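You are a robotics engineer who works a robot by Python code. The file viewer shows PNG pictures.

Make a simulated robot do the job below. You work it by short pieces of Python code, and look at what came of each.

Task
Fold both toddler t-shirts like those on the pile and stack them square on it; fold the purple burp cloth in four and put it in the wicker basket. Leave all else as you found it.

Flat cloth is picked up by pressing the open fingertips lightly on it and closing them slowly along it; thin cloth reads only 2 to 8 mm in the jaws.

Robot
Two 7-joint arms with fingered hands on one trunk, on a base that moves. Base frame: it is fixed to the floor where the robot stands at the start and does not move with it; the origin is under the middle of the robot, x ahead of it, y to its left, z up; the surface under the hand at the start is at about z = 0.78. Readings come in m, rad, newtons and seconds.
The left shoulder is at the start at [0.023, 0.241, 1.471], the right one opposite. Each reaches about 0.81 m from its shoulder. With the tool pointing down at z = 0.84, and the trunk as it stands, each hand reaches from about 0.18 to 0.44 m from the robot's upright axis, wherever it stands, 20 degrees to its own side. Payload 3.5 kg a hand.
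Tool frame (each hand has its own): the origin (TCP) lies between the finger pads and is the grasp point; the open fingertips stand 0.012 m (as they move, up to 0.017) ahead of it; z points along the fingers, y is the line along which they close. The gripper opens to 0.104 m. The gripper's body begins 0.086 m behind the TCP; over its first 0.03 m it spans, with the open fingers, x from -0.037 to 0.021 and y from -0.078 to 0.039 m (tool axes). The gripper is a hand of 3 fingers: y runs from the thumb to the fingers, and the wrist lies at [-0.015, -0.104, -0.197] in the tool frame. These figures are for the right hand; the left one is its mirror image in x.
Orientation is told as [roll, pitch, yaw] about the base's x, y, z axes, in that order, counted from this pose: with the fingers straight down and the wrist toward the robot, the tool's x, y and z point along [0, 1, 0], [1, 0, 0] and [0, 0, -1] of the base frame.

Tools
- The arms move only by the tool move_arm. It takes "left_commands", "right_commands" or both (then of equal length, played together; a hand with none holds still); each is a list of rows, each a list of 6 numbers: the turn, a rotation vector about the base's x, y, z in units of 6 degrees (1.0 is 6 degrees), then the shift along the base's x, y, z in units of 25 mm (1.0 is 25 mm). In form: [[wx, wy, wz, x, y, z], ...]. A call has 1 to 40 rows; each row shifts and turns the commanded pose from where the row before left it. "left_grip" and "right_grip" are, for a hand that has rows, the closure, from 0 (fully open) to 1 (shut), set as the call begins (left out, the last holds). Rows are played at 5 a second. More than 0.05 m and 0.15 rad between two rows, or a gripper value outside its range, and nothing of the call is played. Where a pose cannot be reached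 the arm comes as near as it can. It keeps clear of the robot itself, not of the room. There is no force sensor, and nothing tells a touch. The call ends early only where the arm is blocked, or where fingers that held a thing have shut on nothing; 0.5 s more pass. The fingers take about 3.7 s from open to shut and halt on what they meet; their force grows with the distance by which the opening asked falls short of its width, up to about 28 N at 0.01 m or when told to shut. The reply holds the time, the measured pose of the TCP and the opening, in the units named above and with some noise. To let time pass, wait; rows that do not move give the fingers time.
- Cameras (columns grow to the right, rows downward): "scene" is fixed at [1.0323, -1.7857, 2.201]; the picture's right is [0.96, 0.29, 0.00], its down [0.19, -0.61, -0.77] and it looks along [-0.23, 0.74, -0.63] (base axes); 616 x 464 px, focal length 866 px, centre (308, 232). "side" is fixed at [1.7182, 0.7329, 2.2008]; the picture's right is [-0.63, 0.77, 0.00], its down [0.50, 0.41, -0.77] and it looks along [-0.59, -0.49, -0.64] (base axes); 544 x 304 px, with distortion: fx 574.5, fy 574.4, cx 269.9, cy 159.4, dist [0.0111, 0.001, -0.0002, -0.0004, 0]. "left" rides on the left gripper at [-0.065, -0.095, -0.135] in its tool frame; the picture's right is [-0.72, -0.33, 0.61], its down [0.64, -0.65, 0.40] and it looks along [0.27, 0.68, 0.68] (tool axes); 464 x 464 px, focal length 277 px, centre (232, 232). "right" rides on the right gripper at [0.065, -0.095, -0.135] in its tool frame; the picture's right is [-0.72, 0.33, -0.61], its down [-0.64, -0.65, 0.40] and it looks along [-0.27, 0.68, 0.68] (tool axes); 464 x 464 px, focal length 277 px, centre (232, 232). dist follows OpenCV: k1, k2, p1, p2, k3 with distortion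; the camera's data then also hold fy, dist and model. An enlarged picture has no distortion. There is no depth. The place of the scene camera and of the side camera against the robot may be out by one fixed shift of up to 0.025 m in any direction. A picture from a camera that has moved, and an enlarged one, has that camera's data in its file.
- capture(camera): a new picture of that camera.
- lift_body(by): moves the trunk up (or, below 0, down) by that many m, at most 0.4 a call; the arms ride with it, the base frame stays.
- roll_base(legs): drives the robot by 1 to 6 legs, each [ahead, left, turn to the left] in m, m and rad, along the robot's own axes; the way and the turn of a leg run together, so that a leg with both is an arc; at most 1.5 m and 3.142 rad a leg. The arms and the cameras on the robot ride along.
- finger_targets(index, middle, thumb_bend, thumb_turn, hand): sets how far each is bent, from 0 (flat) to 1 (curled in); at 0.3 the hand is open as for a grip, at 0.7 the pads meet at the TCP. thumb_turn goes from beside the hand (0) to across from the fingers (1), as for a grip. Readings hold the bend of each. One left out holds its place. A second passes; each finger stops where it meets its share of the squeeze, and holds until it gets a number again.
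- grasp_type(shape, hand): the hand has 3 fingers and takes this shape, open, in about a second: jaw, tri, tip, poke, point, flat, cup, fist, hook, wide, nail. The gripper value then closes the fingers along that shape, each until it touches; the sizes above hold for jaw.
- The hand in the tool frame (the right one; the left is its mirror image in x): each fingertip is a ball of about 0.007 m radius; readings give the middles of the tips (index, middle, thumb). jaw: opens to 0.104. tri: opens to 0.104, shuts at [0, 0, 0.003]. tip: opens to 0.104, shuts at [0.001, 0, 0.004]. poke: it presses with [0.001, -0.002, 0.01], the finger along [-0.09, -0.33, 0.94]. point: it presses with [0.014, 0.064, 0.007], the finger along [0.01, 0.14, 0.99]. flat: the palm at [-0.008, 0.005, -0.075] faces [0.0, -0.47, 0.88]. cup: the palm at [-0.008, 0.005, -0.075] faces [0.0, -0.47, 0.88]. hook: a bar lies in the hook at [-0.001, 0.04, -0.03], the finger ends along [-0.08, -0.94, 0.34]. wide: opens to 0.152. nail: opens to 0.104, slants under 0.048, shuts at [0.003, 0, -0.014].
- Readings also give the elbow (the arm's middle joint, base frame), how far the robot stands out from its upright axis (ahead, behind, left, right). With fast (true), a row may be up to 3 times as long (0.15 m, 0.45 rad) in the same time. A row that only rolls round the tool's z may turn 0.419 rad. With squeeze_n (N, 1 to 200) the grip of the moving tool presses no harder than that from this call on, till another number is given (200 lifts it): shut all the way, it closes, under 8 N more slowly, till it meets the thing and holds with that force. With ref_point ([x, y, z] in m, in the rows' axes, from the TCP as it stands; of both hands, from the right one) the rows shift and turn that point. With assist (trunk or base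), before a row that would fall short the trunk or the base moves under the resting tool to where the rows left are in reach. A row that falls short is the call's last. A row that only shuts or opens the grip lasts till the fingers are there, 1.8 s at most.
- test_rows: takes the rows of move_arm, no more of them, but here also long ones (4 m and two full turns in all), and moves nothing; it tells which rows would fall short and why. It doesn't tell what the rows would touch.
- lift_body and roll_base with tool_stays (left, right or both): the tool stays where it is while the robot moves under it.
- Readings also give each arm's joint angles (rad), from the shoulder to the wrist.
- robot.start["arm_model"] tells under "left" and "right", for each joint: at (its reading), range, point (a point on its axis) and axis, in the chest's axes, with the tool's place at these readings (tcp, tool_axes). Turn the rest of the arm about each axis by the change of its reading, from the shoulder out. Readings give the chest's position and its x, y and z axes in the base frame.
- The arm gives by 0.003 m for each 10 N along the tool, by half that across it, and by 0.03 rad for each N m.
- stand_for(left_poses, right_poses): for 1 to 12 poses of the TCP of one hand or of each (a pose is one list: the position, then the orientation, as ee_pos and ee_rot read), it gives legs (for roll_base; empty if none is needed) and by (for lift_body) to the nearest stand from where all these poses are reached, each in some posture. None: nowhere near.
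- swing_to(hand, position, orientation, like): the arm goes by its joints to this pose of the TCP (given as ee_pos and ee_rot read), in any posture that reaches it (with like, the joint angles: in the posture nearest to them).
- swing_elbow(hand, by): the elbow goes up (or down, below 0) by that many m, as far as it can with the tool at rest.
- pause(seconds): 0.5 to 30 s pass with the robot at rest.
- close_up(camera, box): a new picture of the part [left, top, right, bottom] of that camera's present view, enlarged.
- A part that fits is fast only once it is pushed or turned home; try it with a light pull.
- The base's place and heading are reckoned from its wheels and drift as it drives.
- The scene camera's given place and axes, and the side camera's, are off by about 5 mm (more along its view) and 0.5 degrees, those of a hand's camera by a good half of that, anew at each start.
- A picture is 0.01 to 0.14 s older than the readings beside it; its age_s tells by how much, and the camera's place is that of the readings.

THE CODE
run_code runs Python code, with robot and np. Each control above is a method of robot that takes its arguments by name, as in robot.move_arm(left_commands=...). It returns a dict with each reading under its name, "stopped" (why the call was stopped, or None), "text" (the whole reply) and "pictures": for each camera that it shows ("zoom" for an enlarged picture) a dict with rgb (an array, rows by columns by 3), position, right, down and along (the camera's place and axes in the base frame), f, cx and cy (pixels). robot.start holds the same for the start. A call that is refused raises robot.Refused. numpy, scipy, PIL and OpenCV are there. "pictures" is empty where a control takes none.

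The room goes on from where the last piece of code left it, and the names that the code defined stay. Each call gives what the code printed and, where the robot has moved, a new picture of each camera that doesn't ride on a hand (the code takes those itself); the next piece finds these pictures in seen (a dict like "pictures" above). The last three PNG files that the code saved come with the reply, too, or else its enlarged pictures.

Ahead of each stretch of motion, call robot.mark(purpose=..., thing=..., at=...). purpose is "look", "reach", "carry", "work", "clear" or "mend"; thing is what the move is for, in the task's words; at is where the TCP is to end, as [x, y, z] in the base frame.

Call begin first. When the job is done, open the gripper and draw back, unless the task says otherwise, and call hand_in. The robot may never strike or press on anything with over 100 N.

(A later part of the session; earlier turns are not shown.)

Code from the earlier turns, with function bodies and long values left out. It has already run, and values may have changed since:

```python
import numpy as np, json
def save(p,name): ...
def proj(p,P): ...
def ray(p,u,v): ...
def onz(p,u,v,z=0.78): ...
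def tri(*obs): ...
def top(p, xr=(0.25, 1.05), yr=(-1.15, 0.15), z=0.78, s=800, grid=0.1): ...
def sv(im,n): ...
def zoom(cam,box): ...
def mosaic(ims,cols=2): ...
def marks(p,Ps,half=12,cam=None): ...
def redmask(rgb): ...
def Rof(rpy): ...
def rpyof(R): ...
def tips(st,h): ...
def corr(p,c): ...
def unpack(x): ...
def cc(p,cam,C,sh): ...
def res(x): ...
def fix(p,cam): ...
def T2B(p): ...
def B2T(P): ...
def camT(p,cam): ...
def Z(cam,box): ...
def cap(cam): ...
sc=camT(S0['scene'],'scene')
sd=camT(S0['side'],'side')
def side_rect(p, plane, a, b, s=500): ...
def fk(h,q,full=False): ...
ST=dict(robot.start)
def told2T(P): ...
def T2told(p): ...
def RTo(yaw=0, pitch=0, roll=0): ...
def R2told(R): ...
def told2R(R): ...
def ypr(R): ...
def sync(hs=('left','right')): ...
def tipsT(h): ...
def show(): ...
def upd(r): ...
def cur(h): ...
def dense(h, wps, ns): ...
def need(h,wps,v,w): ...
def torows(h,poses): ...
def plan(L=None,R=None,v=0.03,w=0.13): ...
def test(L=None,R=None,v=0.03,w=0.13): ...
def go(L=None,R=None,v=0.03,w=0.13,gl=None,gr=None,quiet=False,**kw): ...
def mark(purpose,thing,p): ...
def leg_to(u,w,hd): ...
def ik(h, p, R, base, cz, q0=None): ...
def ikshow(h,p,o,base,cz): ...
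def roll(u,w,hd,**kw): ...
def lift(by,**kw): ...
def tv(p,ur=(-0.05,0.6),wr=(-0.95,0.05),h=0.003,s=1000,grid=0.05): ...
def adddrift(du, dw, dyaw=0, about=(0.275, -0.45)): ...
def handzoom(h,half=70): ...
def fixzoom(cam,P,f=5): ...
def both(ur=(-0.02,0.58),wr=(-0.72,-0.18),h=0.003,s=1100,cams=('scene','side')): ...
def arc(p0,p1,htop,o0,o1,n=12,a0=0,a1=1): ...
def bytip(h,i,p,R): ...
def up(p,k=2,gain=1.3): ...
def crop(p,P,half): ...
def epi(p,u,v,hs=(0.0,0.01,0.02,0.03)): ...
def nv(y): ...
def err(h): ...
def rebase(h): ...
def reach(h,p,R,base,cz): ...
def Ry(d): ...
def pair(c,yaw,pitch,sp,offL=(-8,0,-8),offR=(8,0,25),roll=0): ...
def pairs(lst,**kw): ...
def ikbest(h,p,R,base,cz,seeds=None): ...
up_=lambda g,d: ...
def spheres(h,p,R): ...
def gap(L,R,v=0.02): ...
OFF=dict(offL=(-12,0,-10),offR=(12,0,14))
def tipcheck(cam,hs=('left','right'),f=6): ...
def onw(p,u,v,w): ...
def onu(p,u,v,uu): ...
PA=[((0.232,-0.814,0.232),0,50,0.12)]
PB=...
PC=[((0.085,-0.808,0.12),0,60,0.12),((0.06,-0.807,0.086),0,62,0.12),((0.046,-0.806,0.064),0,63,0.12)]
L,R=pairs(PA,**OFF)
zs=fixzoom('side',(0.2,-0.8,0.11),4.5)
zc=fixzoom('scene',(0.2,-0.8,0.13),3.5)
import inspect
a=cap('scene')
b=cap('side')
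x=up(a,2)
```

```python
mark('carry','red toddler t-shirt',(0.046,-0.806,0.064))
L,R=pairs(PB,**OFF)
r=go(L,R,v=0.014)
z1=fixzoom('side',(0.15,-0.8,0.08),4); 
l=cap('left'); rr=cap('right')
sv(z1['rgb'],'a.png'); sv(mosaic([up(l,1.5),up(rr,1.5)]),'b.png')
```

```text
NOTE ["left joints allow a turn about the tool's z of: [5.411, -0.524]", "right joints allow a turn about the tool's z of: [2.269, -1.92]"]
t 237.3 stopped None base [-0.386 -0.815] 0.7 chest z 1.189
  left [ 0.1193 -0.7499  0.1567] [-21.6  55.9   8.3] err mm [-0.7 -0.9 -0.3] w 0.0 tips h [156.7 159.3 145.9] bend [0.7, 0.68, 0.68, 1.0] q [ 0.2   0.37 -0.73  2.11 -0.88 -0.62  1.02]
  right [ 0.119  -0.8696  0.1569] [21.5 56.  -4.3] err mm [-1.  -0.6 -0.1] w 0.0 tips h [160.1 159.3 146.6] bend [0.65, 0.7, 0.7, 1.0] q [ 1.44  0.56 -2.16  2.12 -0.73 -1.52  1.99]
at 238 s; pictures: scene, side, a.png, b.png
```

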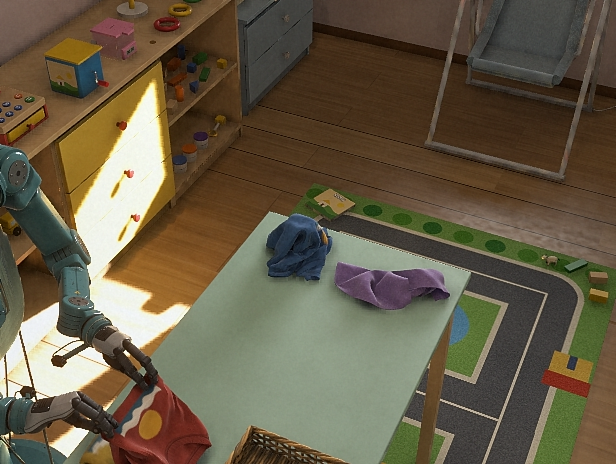

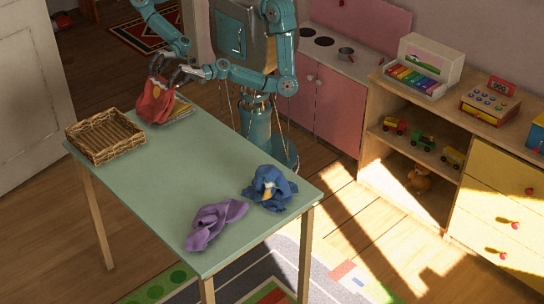

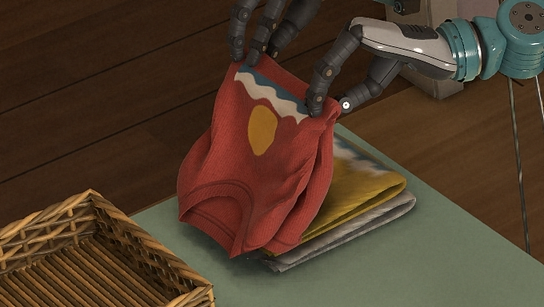

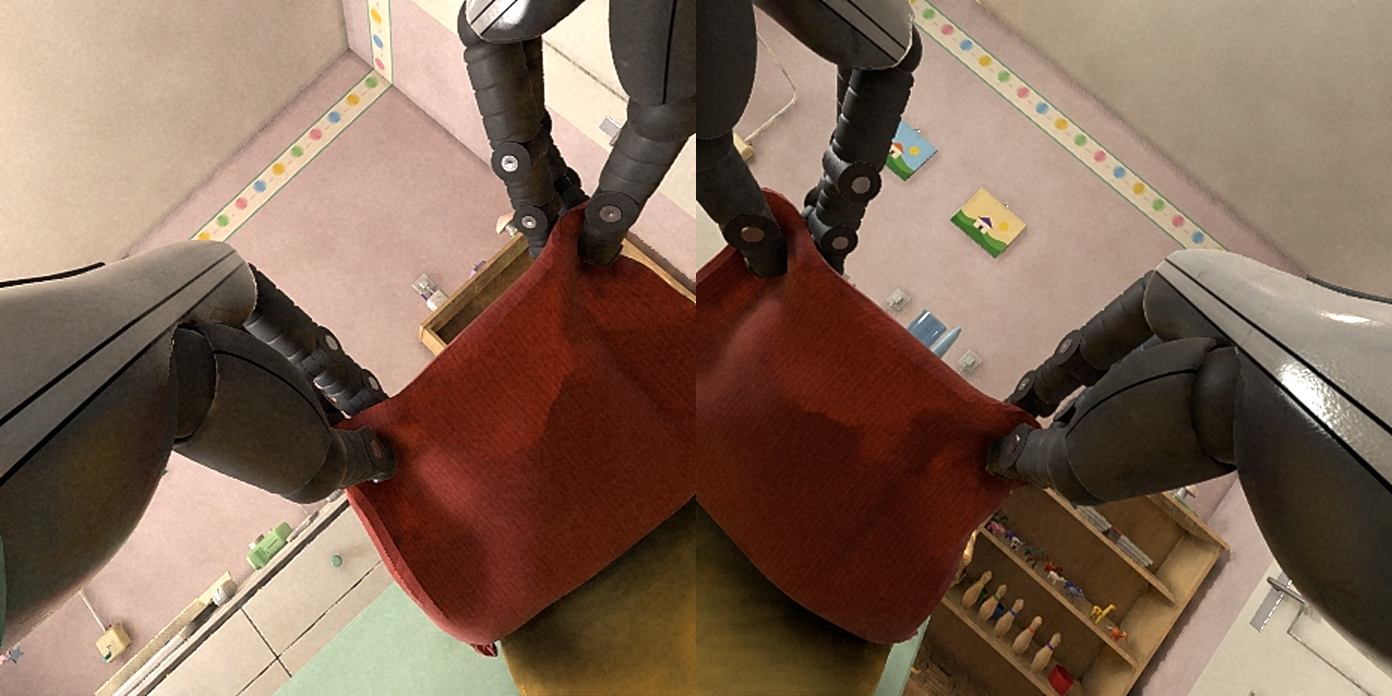

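```python
ims=[tv(l,(0.0,0.35),(-0.98,-0.63),0.036,1600,0.025),tv(rr,(0.0,0.35),(-0.98,-0.63),0.036,1600,0.025),tv(z1,(0.0,0.35),(-0.98,-0.63),0.036,1600,0.025),tv(fixzoom('scene',(0.15,-0.8,0.05),3),(0.0,0.35),(-0.98,-0.63),0.036,1600,0.025)]
sv(mosaic(ims),'a.png')
```

```text
at 238 s; pictures: a.png
```

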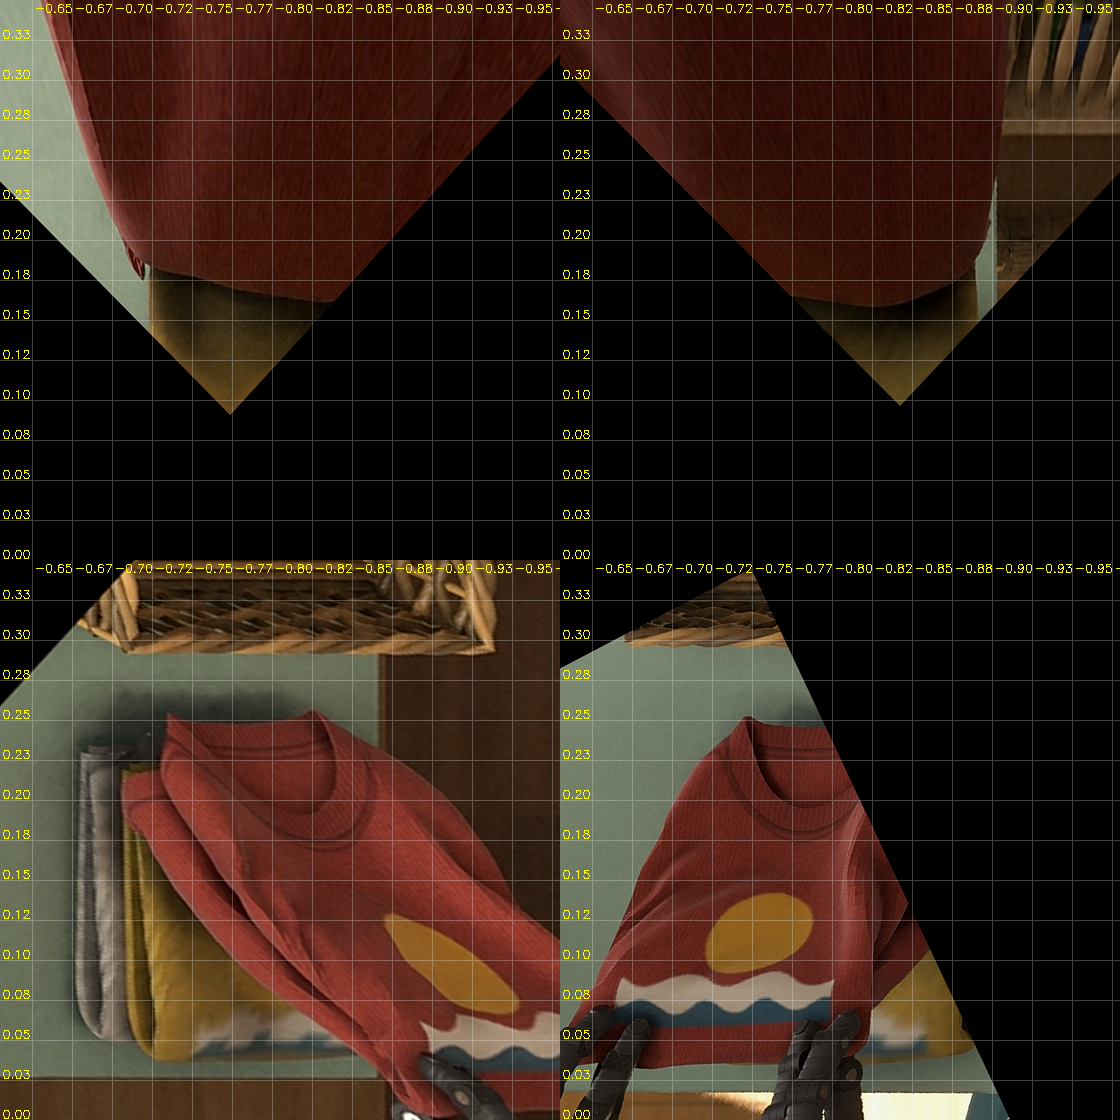

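```python
L,R=pairs(PC,**OFF)
r=go(L,R,v=0.012)
z1=fixzoom('side',(0.13,-0.8,0.05),4); z2=fixzoom('scene',(0.13,-0.8,0.05),3)
l=cap('left'); rr=cap('right')
sv(mosaic([z1,z2]),'a.png'); sv(mosaic([up(l,1.5),up(rr,1.5)]),'b.png')
ims=[tv(z1,(0.0,0.35),(-0.98,-0.63),0.055,1600,0.025),tv(z2,(0.0,0.35),(-0.98,-0.63),0.055,1600,0.025)]
sv(mosaic(ims),'c.png')
```

```text
NOTE ["left joints allow a turn about the tool's z of: [0.524, -1.047]", "right joints allow a turn about the tool's z of: [2.443, -4.712]"]
t 240.5 stopped None base [-0.386 -0.815] 0.7 chest z 1.1898
  left [ 0.045  -0.7471  0.0647] [-24.8  60.7  12.1] err mm [-1.  -1.1  0.7] w 0.0 tips h [64.9 68.3 53.7] bend [0.69, 0.68, 0.68, 1.0] q [-0.06  0.39 -0.78  1.9  -1.84 -0.6   1.84]
  right [ 0.0449 -0.8662  0.0647] [25.4 60.6 -8.7] err mm [-1.1 -0.2  0.7] w 0.0 tips h [68.4 68.  54.2] bend [0.64, 0.7, 0.7, 1.0] q [ 1.01  0.51 -2.14  1.9  -1.14 -1.61  1.97]
at 241 s; pictures: scene, side, a.png, b.png, c.png
```

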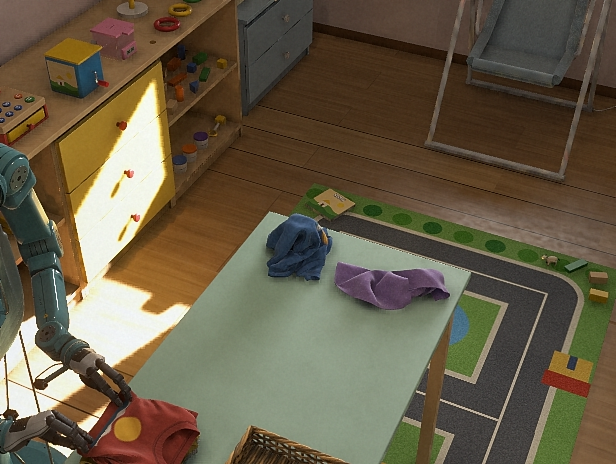

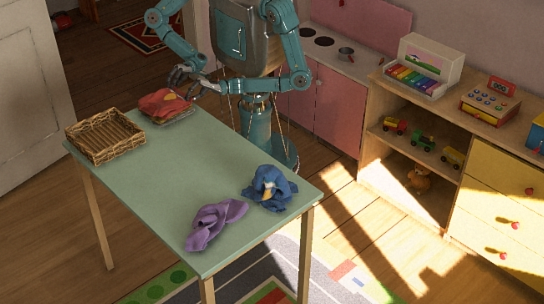

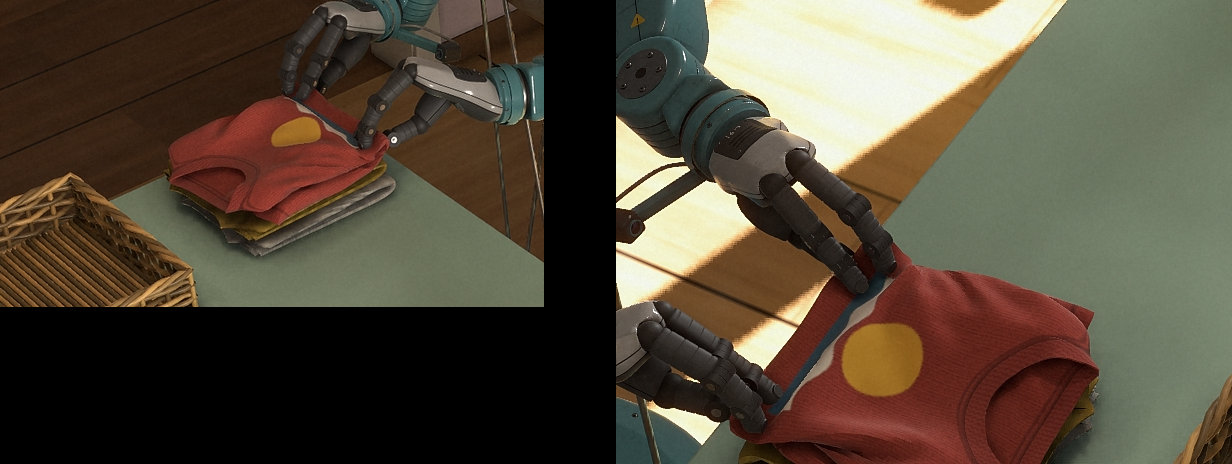

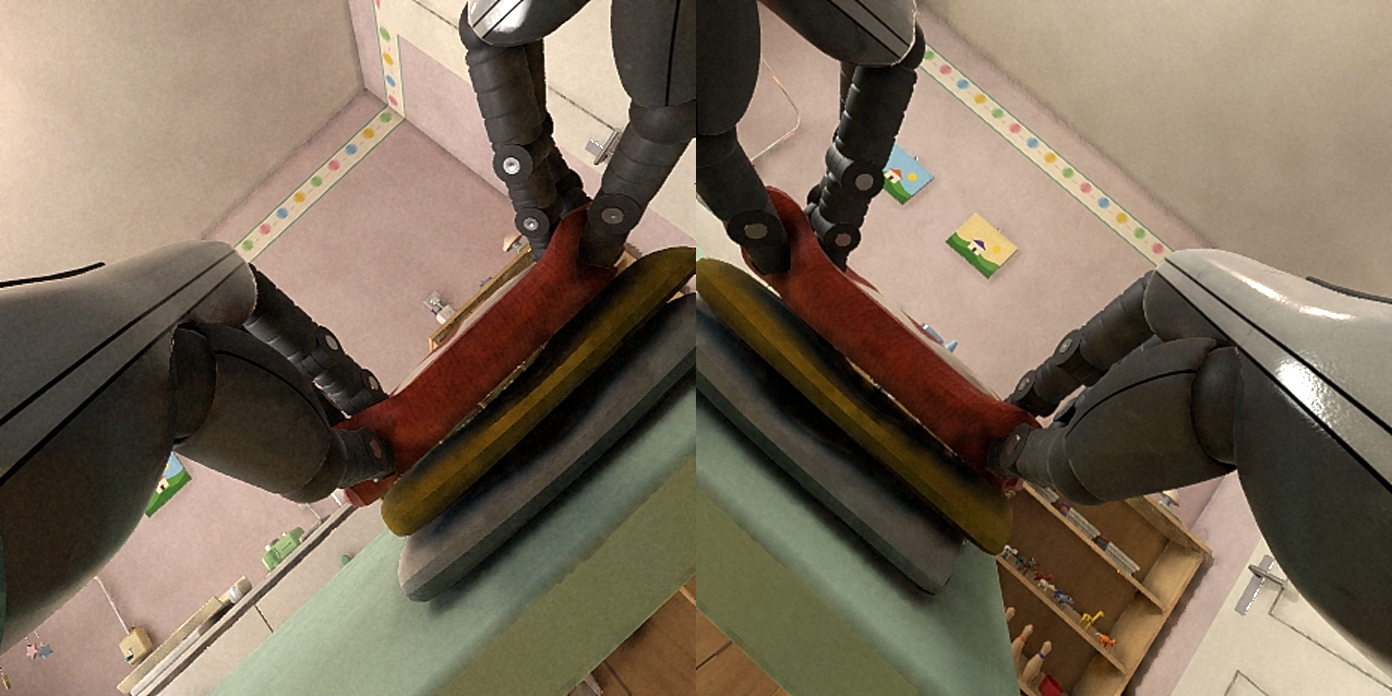

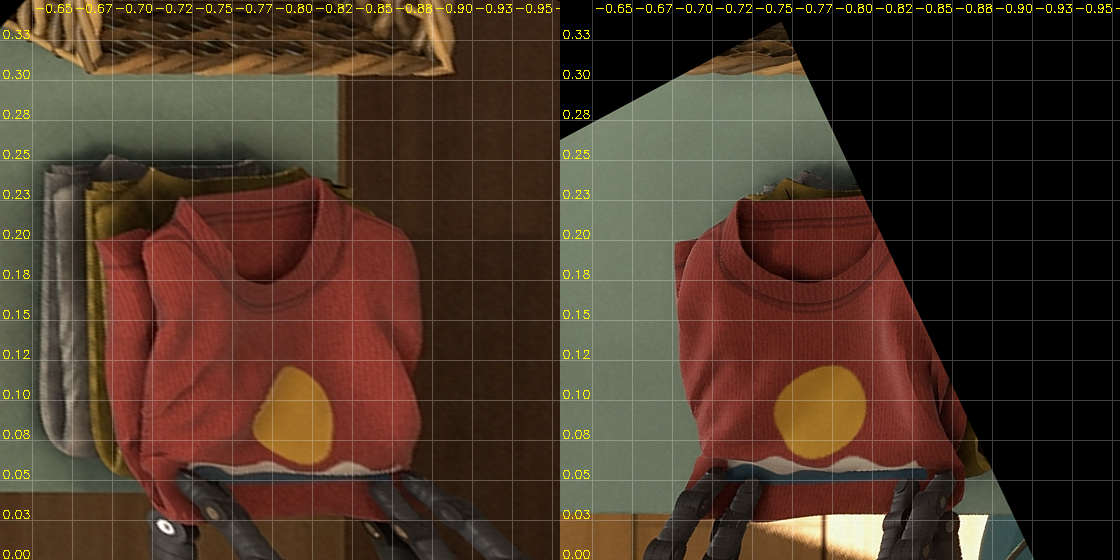

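```python
mark('clear','red toddler t-shirt',(-0.02,-0.806,0.085))
P=[((0.047,-0.807,0.066),0,63,0.12),((0.047,-0.807,0.069),0,63,0.12),((0.046,-0.807,0.071),0,63,0.12),((0.04,-0.807,0.071),0,63,0.12),((0.02,-0.807,0.070),0,62,0.12),((-0.005,-0.807,0.075),0,60,0.125)]
L,R=pairs(P,**OFF)
t=test(L,R,0.008); print(t['text'][:300], gap(L,R))
if 'every row' in t['text']:
    r=go(L,R,v=0.008,gl=0.72,gr=0.72)
z1=fixzoom('side',(0.13,-0.8,0.05),4); z2=fixzoom('scene',(0.13,-0.8,0.05),3)
l=cap('left'); rr=cap('right')
sv(mosaic([z1,z2]),'a.png'); sv(mosaic([up(l,1.5),up(rr,1.5)]),'b.png')
ims=[tv(z1,(0.0,0.35),(-0.98,-0.63),0.055,1600,0.025),tv(z2,(0.0,0.35),(-0.98,-0.63),0.055,1600,0.025)]
sv(mosaic(ims),'c.png')
```

```text
TEST 11 every row is in reach
left fingertips at the last pose, as now bent (base frame): [[0.3, -0.807, 0.854], [0.311, -0.789, 0.857], [0.296, -0.793, 0.843]]
right fingertips at the last pose, as now bent (base frame): [[0.288, -0.913, 0.857], [0.289, -0.935, 0.857], [0.279, -0.921, 0.844]]
min gap 0.042 at row 0 of 8 [0, 0]
every row is in reach
left fingertips at the last pose, as now bent (base frame): [[0.3, -0.807, 0.854], [0.311, -0.789, 0.857], [0.296, -0.793, 0.843]]
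right fingertips at the last pose, as now bent (base frame): [[0.288, -0.913, 0.857], [0.289, -0.935, 0.857], [0.279, -0.921, 0.844]] 0.04213338832000201
NOTE ["left joints allow a turn about the tool's z of: [0.524, -0.698]", "right joints allow a turn about the tool's z of: [0.873, -3.665]"]
t 243.4 stopped None base [-0.386 -0.815] 0.7 chest z 1.1895
  left [-0.0058 -0.7448  0.0754] [-23.1  57.8  10. ] err mm [-0.8 -0.3  0.4] w 0.0308 tips h [91.1 93.2 54.4] bend [0.58, 0.59, 0.58, 1.0] q [-0.23  0.42 -0.76  2.07 -1.8  -0.58  1.72]
  right [-0.0058 -0.87    0.0751] [23.1 58.  -6. ] err mm [-0.8 -0.5  0.1] w 0.0298 tips h [91.  92.1 55.3] bend [0.59, 0.59, 0.58, 1.0] q [ 0.9   0.58 -2.1   2.07 -1.22 -1.63  1.83]
at 243 s; pictures: scene, side, a.png, b.png, c.png
```

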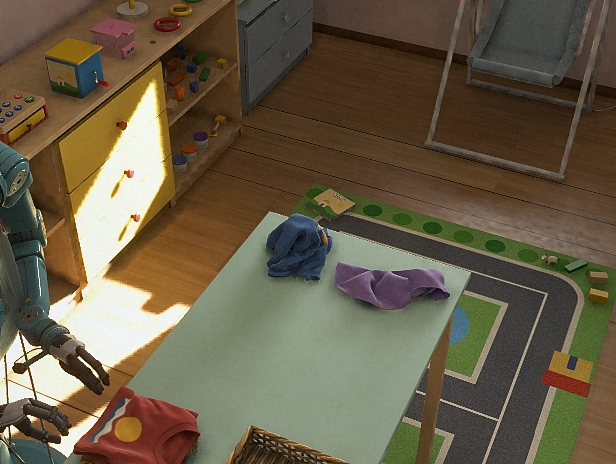

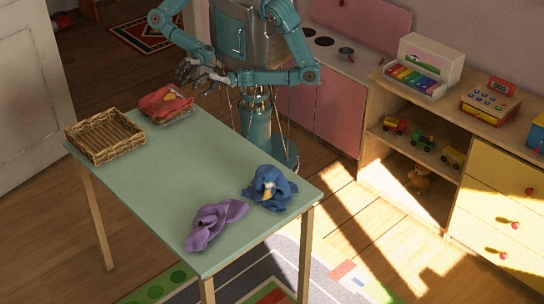

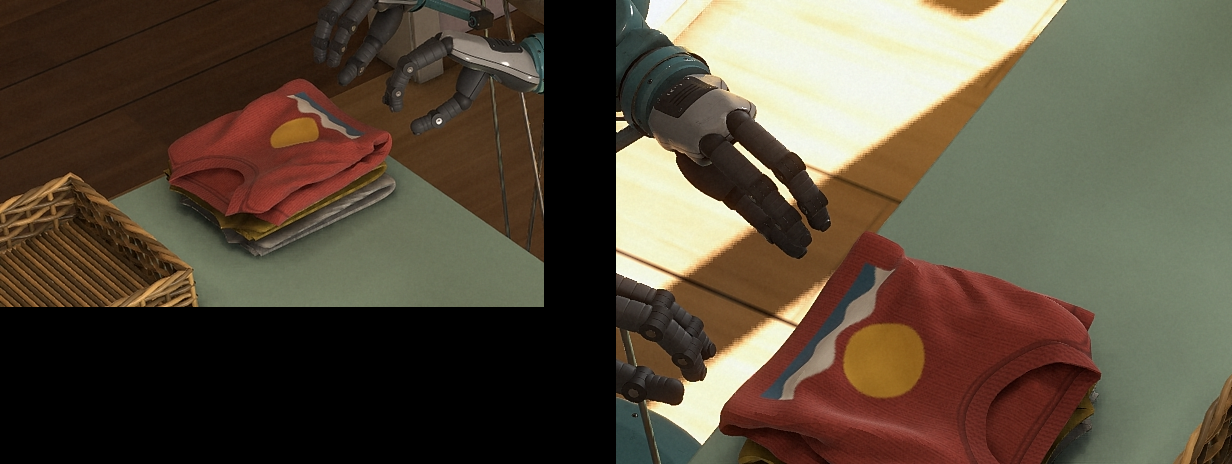

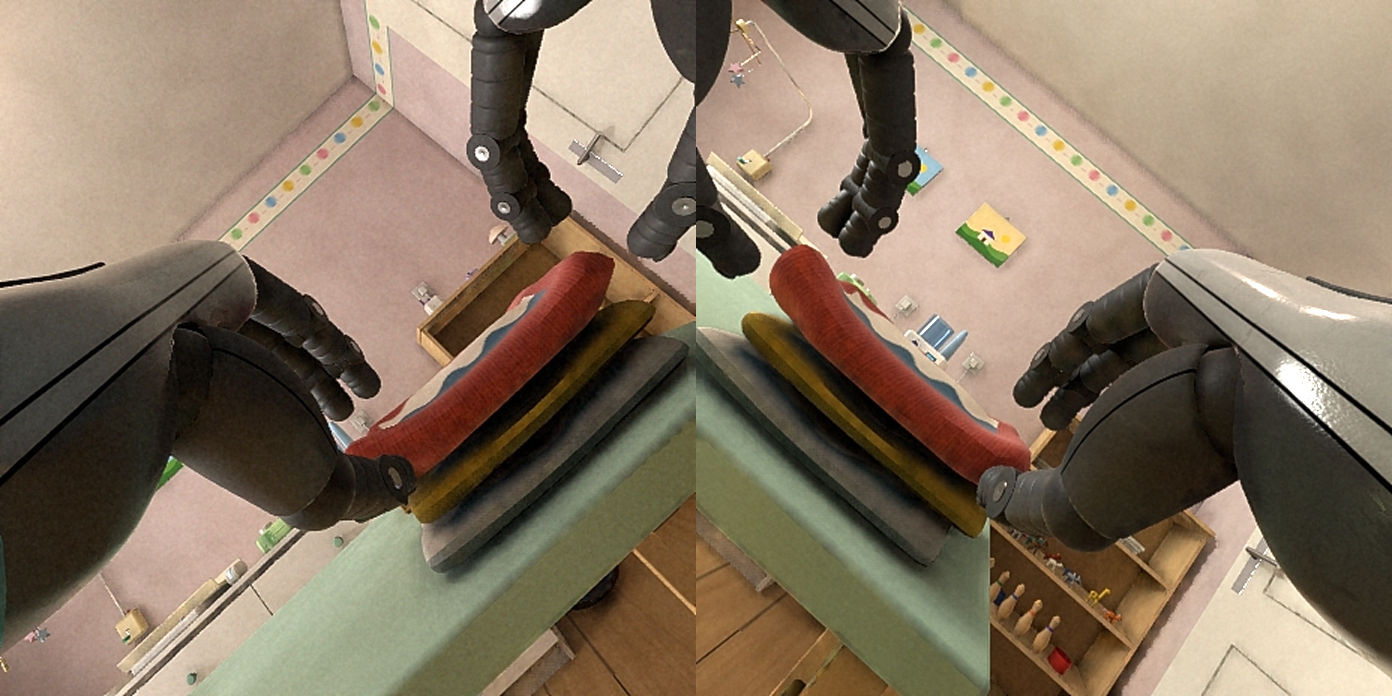

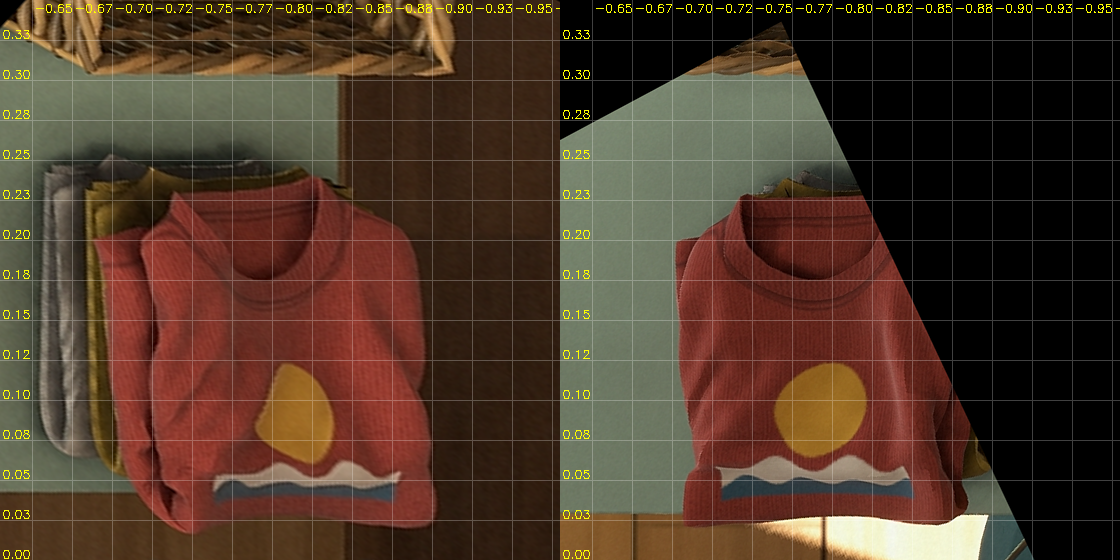

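```python
z1=fixzoom('scene',(0.14,-0.13,0.05),6); z2=fixzoom('side',(0.14,-0.13,0.05),4.5)
b1=up(z1,2,1.8); b2=up(z2,2,1.8)
sv(b1['rgb'],'a.png'); sv(b2['rgb'],'b.png')
print(sc['position'],sd['position'])
```

```text
[ 0.84882278 -1.60920523  1.42319141] [1.17672426 0.97426371 1.42648087]
at 243 s; pictures: a.png, b.png
```

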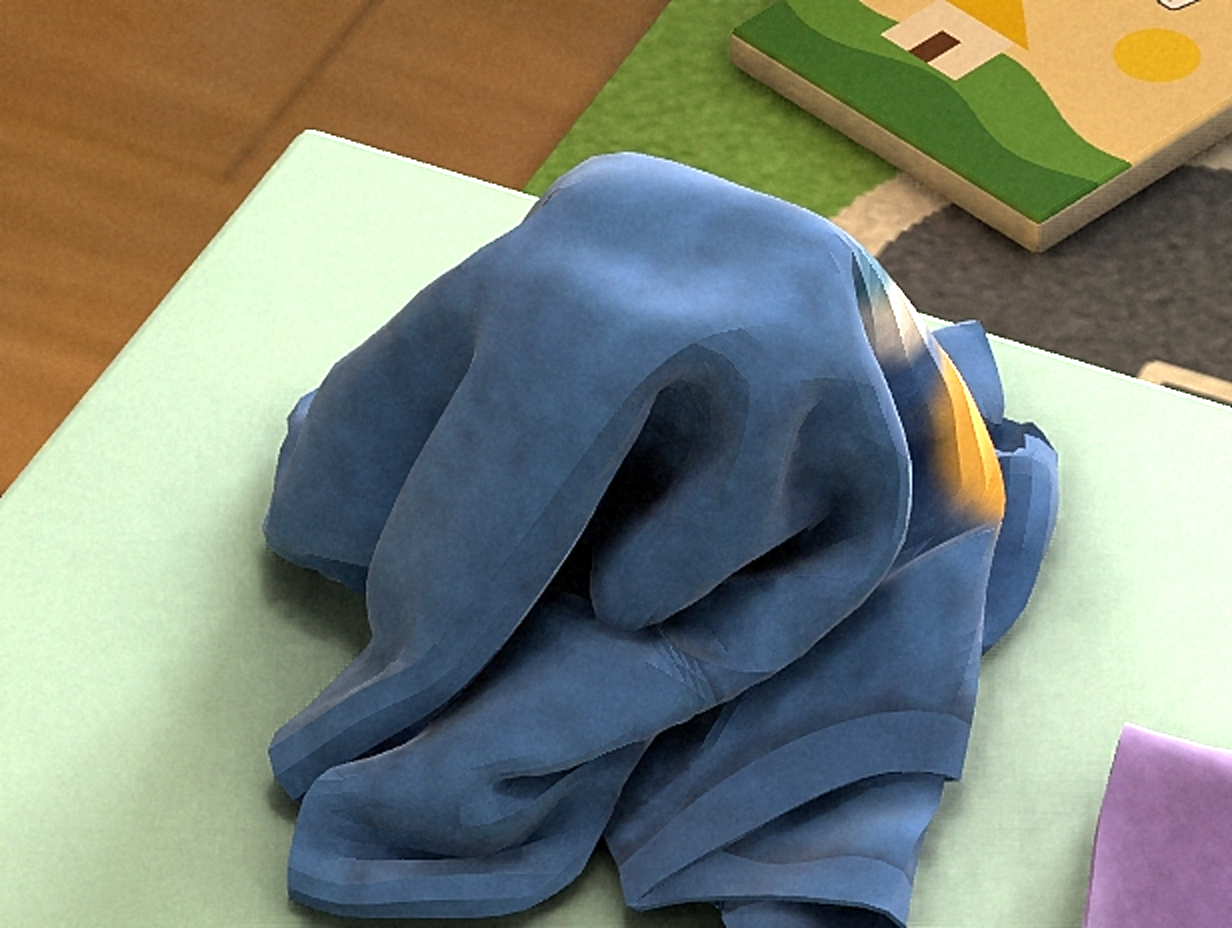

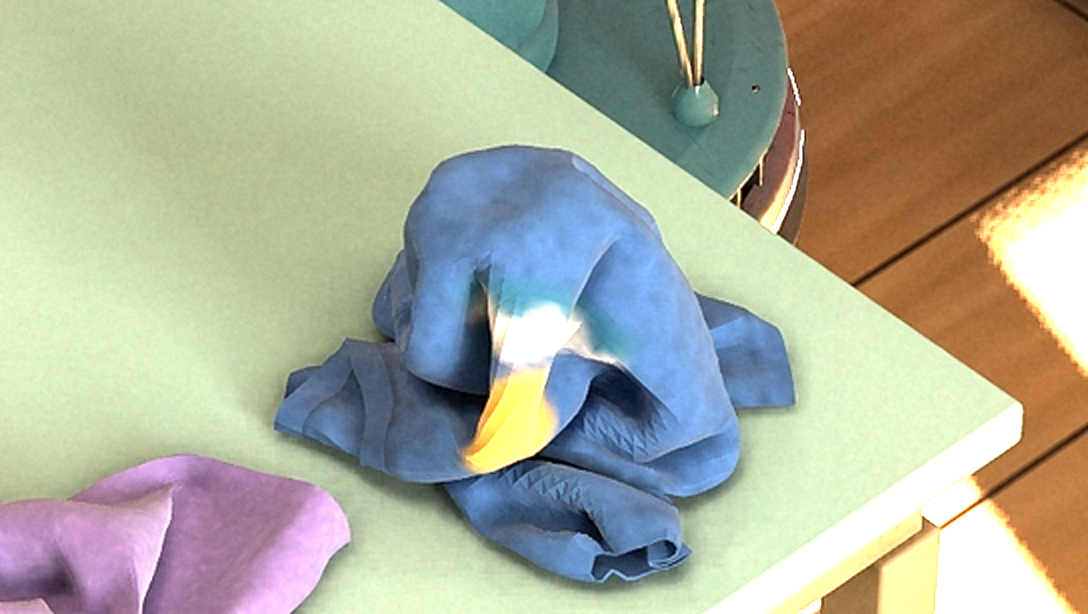

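```python
z3=fixzoom('scene',(0.15,-0.17,0.02),6)
b3=up(z3,2,1.9)
sv(b3['rgb'],'a.png')
z4=fixzoom('side',(0.14,-0.13,0.04),6); b4=up(z4,2.4,1.7); sv(b4['rgb'],'b.png')
im=np.hstack([tv(b3,(-0.02,0.3),(-0.3,0.02),0.015,1800,0.025),tv(b4,(-0.02,0.3),(-0.3,0.02),0.015,1800,0.025)]); sv(im,'c.png')
```

```text
at 243 s; pictures: a.png, b.png, c.png
```

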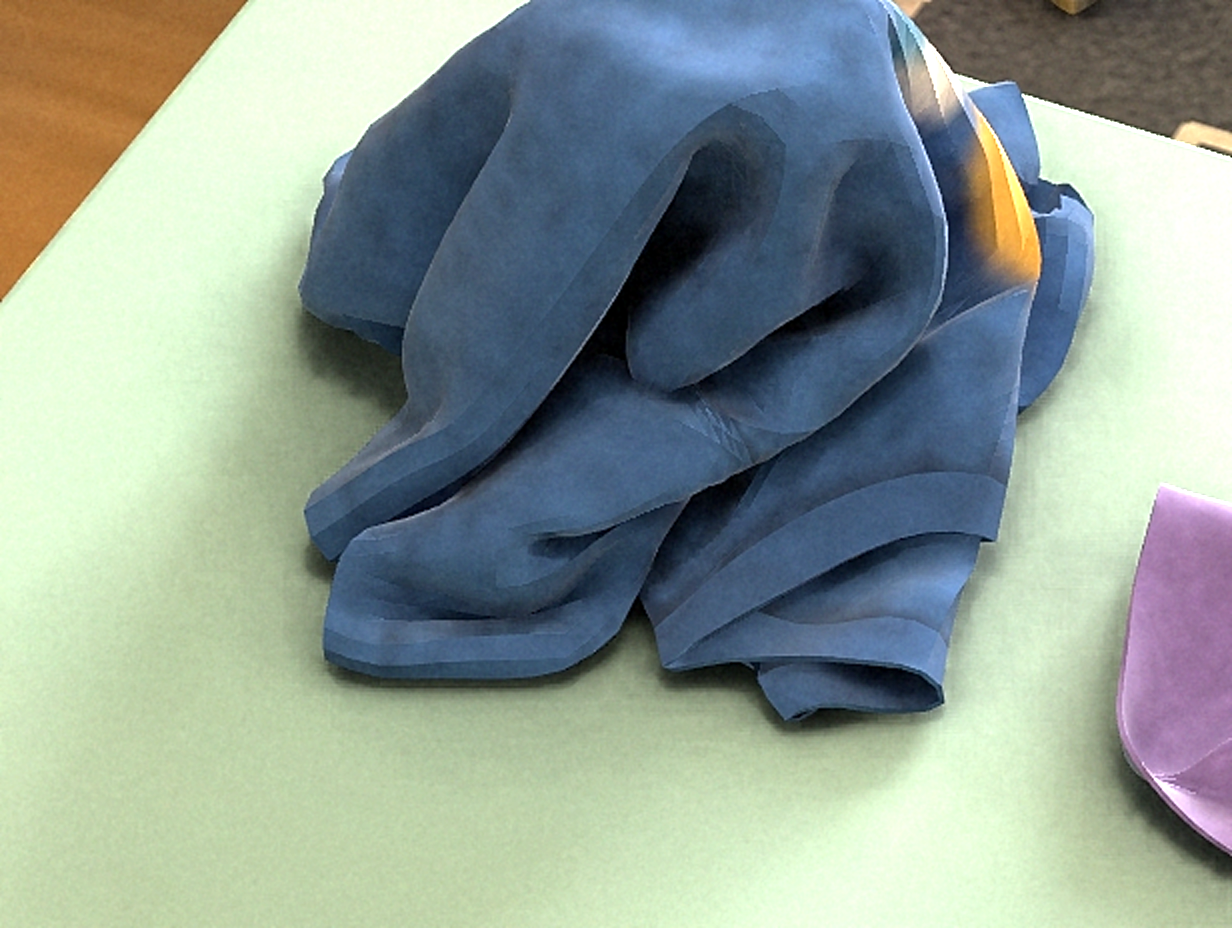

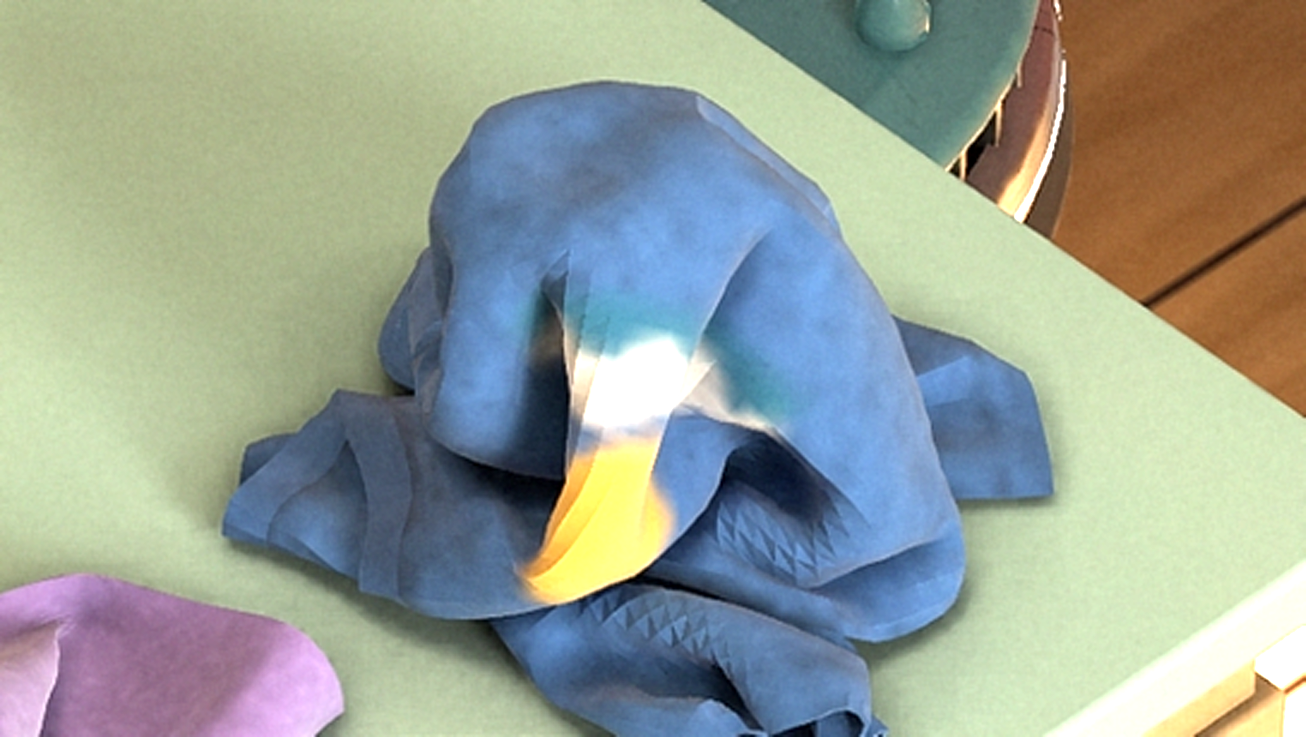

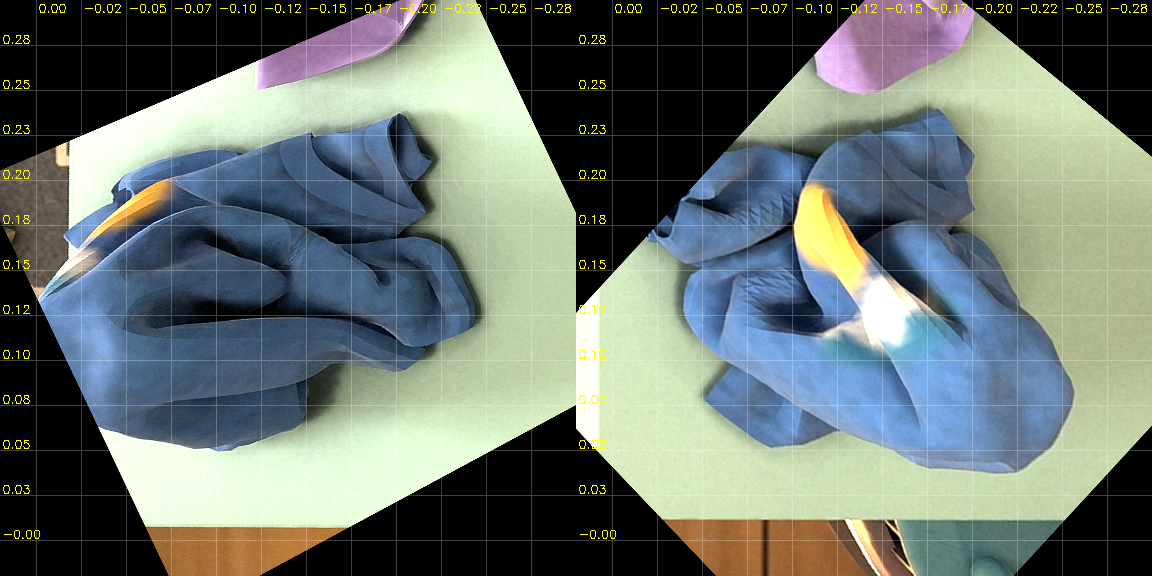

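```python
mark('reach','blue toddler t-shirt',(-0.02,-0.16,0.16))
bw=-0.815
L=[(np.array([-0.04,-0.72,0.11]),RTo(-20,45,5)),(np.array([-0.08,bw+0.135,0.16]),RTo(-18,8,0))]
R=[(np.array([-0.04,-0.905,0.11]),RTo(20,45,-3)),(np.array([-0.08,bw-0.135,0.16]),RTo(18,8,0))]
t=test(L,R,0.025); print(t['text'][:400], gap(L,R))
if 'every row' in t['text']:
    r=go(L,R,v=0.025,gl=0.65,gr=0.65)
print(ST['left_elbow'] if 'left_elbow' in ST else list(ST.keys()))
```

```text
TEST 9 left hand would fall short: row 4, 5, 6, 7, 8, 9 (row 4: joint 4 at its end (1 is at the shoulder); short by 0.004 m and 0.035 rad; the last pose is in reach with the trunk moved by 0.15 m; with assist the robot looks for a place from which the rows are in reach)
right hand would fall short: row 4, 5, 6, 7, 8, 9 (row 4: joint 4 at its end (1 is at the shoulder); short by 0.006 m and 0.035 rad; the last pose is in reach with the trunk moved by 0.15 m; with assist the robot looks for a place from which the rows are in reach)
left fingertips at the last pose, as now bent (base frame): [[0.25, -0.74, 0.938], [0.257, -0.725, 0.938], [0.212, -0.715, 0.933]]
right fingertips at the last pose, as no
min gap 0.062 at row 0 of 10 [0, 0]
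left hand would fall short: row 4, 5, 6, 7, 8, 9 (row 4: joint 4 at its end (1 is at the shoulder); short by 0.004 m and 0.035 rad; the last pose is in reach with the trunk moved by 0.15 m; with assist the robot looks for a place from which the rows are in reach)
right hand would fall short: row 4, 5, 6, 7, 8, 9 (row 4: joint 4 at its end (1 is at the shoulder); short by 0.006 m and 0.035 rad; the 0.062250240019333734
[-0.06, -0.473, 0.915]
at 243 s; pictures: scene, side
```

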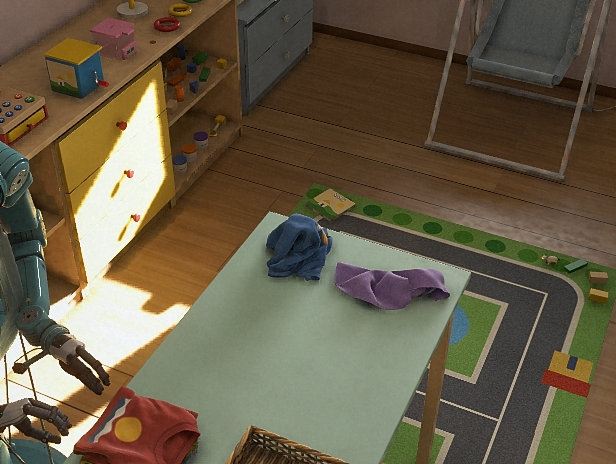

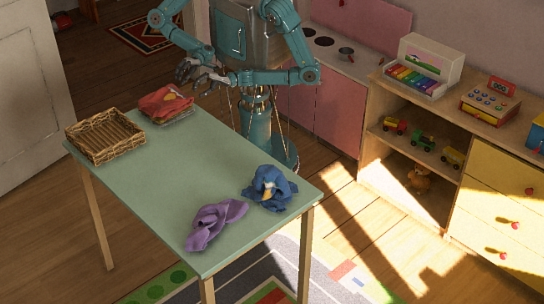

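```python
lift(0.17); sync()
L=[(np.array([-0.06,bw+0.135,0.19]),RTo(-18,10,0))]
R=[(np.array([-0.06,bw-0.135,0.19]),RTo(18,10,0))]
t=test(L,R,0.025); print(t['text'][:400], gap(L,R))
if 'every row' in t['text']:
    r=go(L,R,v=0.025,w=0.14,gl=0.65,gr=0.65)
    roll(-0.335,-0.15,0); sync(); show()
    l=cap('left'); rr=cap('right')
    sv(mosaic([up(l,1.5,1.6),up(rr,1.5,1.6)]),'a.png')
```

```text
t 246.0 stopped None base [-0.386 -0.815] 0.7 chest z 1.3591
  left [-0.0056 -0.7455  0.2445] [-23.3  58.2  10.2] err mm [0. 0. 0.] w 0.0308 tips h [260.3 262.4 223.4] bend [0.58, 0.59, 0.58, 1.0] q [-0.18  0.44 -0.81  2.   -1.67 -0.62  1.69]
  right [-0.0057 -0.8699  0.2443] [23. 58. -6.] err mm [0. 0. 0.] w 0.0298 tips h [260.2 261.3 224.5] bend [0.59, 0.59, 0.58, 1.0] q [ 0.18  0.63 -1.25  2.   -1.45 -0.98  1.73]
TEST 7 every row is in reach
left fingertips at the last pose, as now bent (base frame): [[0.271, -0.742, 0.969], [0.278, -0.727, 0.969], [0.233, -0.717, 0.963]]
right fingertips at the last pose, as now bent (base frame): [[0.235, -0.985, 0.969], [0.239, -1.001, 0.969], [0.194, -0.998, 0.963]]
min gap 0.067 at row 0 of 7 [0, 0]
every row is in reach
left fingertips at the last pose, as now bent (base frame): [[0.271, -0.742, 0.969], [0.278, -0.727, 0.969], [0.233, -0.717, 0.963]]
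right fingertips at the last pose, as now bent (base frame): [[0.235, -0.985, 0.969], [0.239, -1.001, 0.969], [0.194, -0.998, 0.963]] 0.06660074036514721
NOTE ["left joints allow a turn about the tool's z of: [5.236, -1.222]", "right joints allow a turn about the tool's z of: [1.396, -5.236]"]
t 248.1 stopped None base [-0.386 -0.815] 0.7 chest z 1.3592
  left [-0.06   -0.6802  0.19  ] [-17.8   9.7  -0. ] err mm [ 0.  -0.2  0. ] w 0.036 tips h [190.4 190.6 182.8] bend [0.56, 0.56, 0.56, 1.0] q [ 0.02  0.7  -0.78  2.35 -0.07 -1.15  0.76]
  right [-0.0608 -0.9508  0.1908] [18.   9.9  0.1] err mm [-0.8 -0.8  0.8] w 0.0363 tips h [190.5 192.3 182.7] bend [0.56, 0.56, 0.56, 1.0] q [ 0.31  0.89 -1.14  2.37 -0.13 -1.18  1.11]
t 252.1 stopped None base [-0.339 -0.147] 0.4 chest z 1.3592
  left [-0.009  -0.0157  0.1901] [-18.2   9.8  -0.1] err mm [0. 0. 0.] w 0.036 tips h [190.6 190.7 182.9] bend [0.56, 0.56, 0.56, 1.0] q [ 0.01  0.7  -0.78  2.35 -0.07 -1.15  0.76]
  right [-0.0112 -0.2861  0.1906] [17.6  9.9  0.1] err mm [0. 0. 0.] w 0.0363 tips h [190.3 192.1 182.5] bend [0.56, 0.56, 0.56, 1.0] q [ 0.31  0.89 -1.14  2.37 -0.13 -1.18  1.11]
t 252.1 stopped None base [-0.339 -0.147] 0.4 chest z 1.3592
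  left [-0.009  -0.0157  0.1901] [-18.2   9.8  -0.1] err mm [0. 0. 0.] w 0.036 tips h [190.6 190.7 182.9] bend [0.56, 0.56, 0.56, 1.0] q [ 0.01  0.7  -0.78  2.35 -0.07 -1.15  0.76]
  right [-0.0112 -0.2861  0.1906] [17.6  9.9  0.1] err mm [0. 0. 0.] w 0.0363 tips h [190.3 192.1 182.5] bend [0.56, 0.56, 0.56, 1.0] q [ 0.31  0.89 -1.14  2.37 -0.13 -1.18  1.11]
at 252 s; pictures: scene, side, a.png
```

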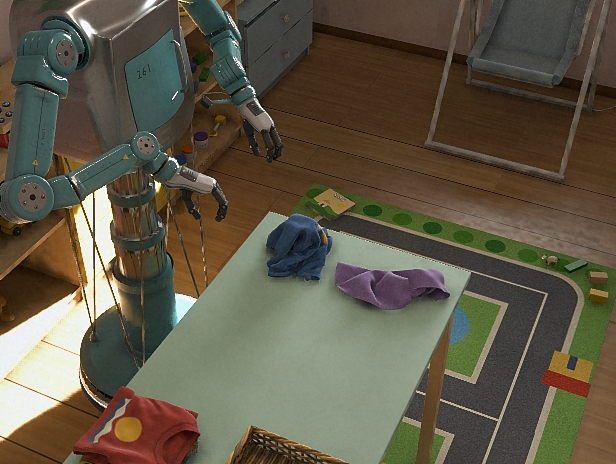

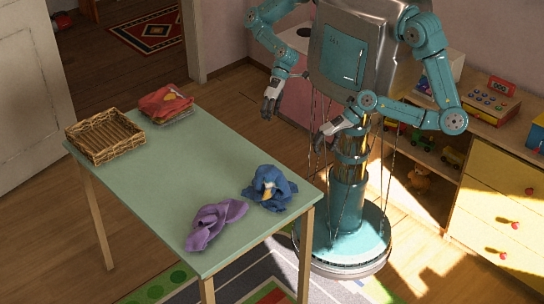

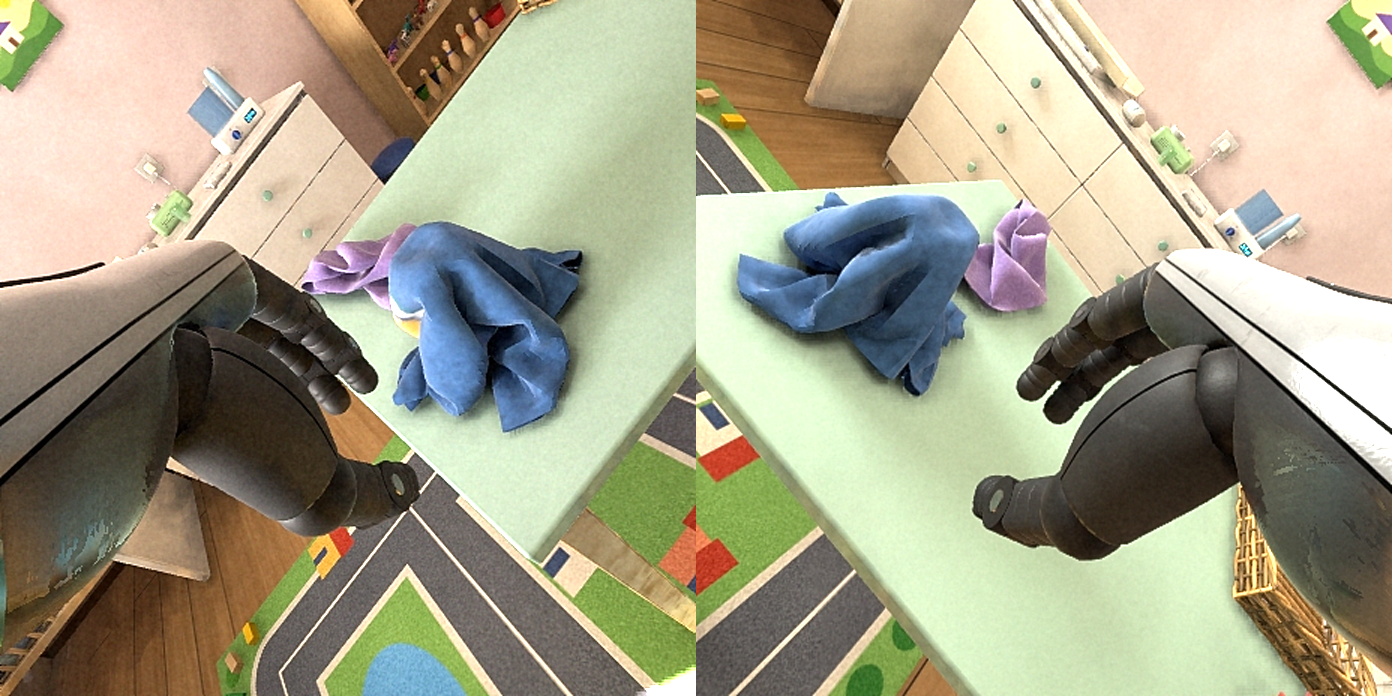

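```python
zl=Z('left',[250,135,410,295]); zr=Z('right',[15,105,195,285])
zl2=up(zl,2.4,1.7); zr2=up(zr,2.4,1.7)
sv(zl2['rgb'],'a.png'); sv(zr2['rgb'],'b.png')
sv(np.hstack([tv(l,(-0.05,0.3),(-0.3,0.05),0.0,1600,0.025),tv(rr,(-0.05,0.3),(-0.3,0.05),0.0,1600,0.025)]),'c.png')
```

```text
at 252 s; pictures: a.png, b.png, c.png
```

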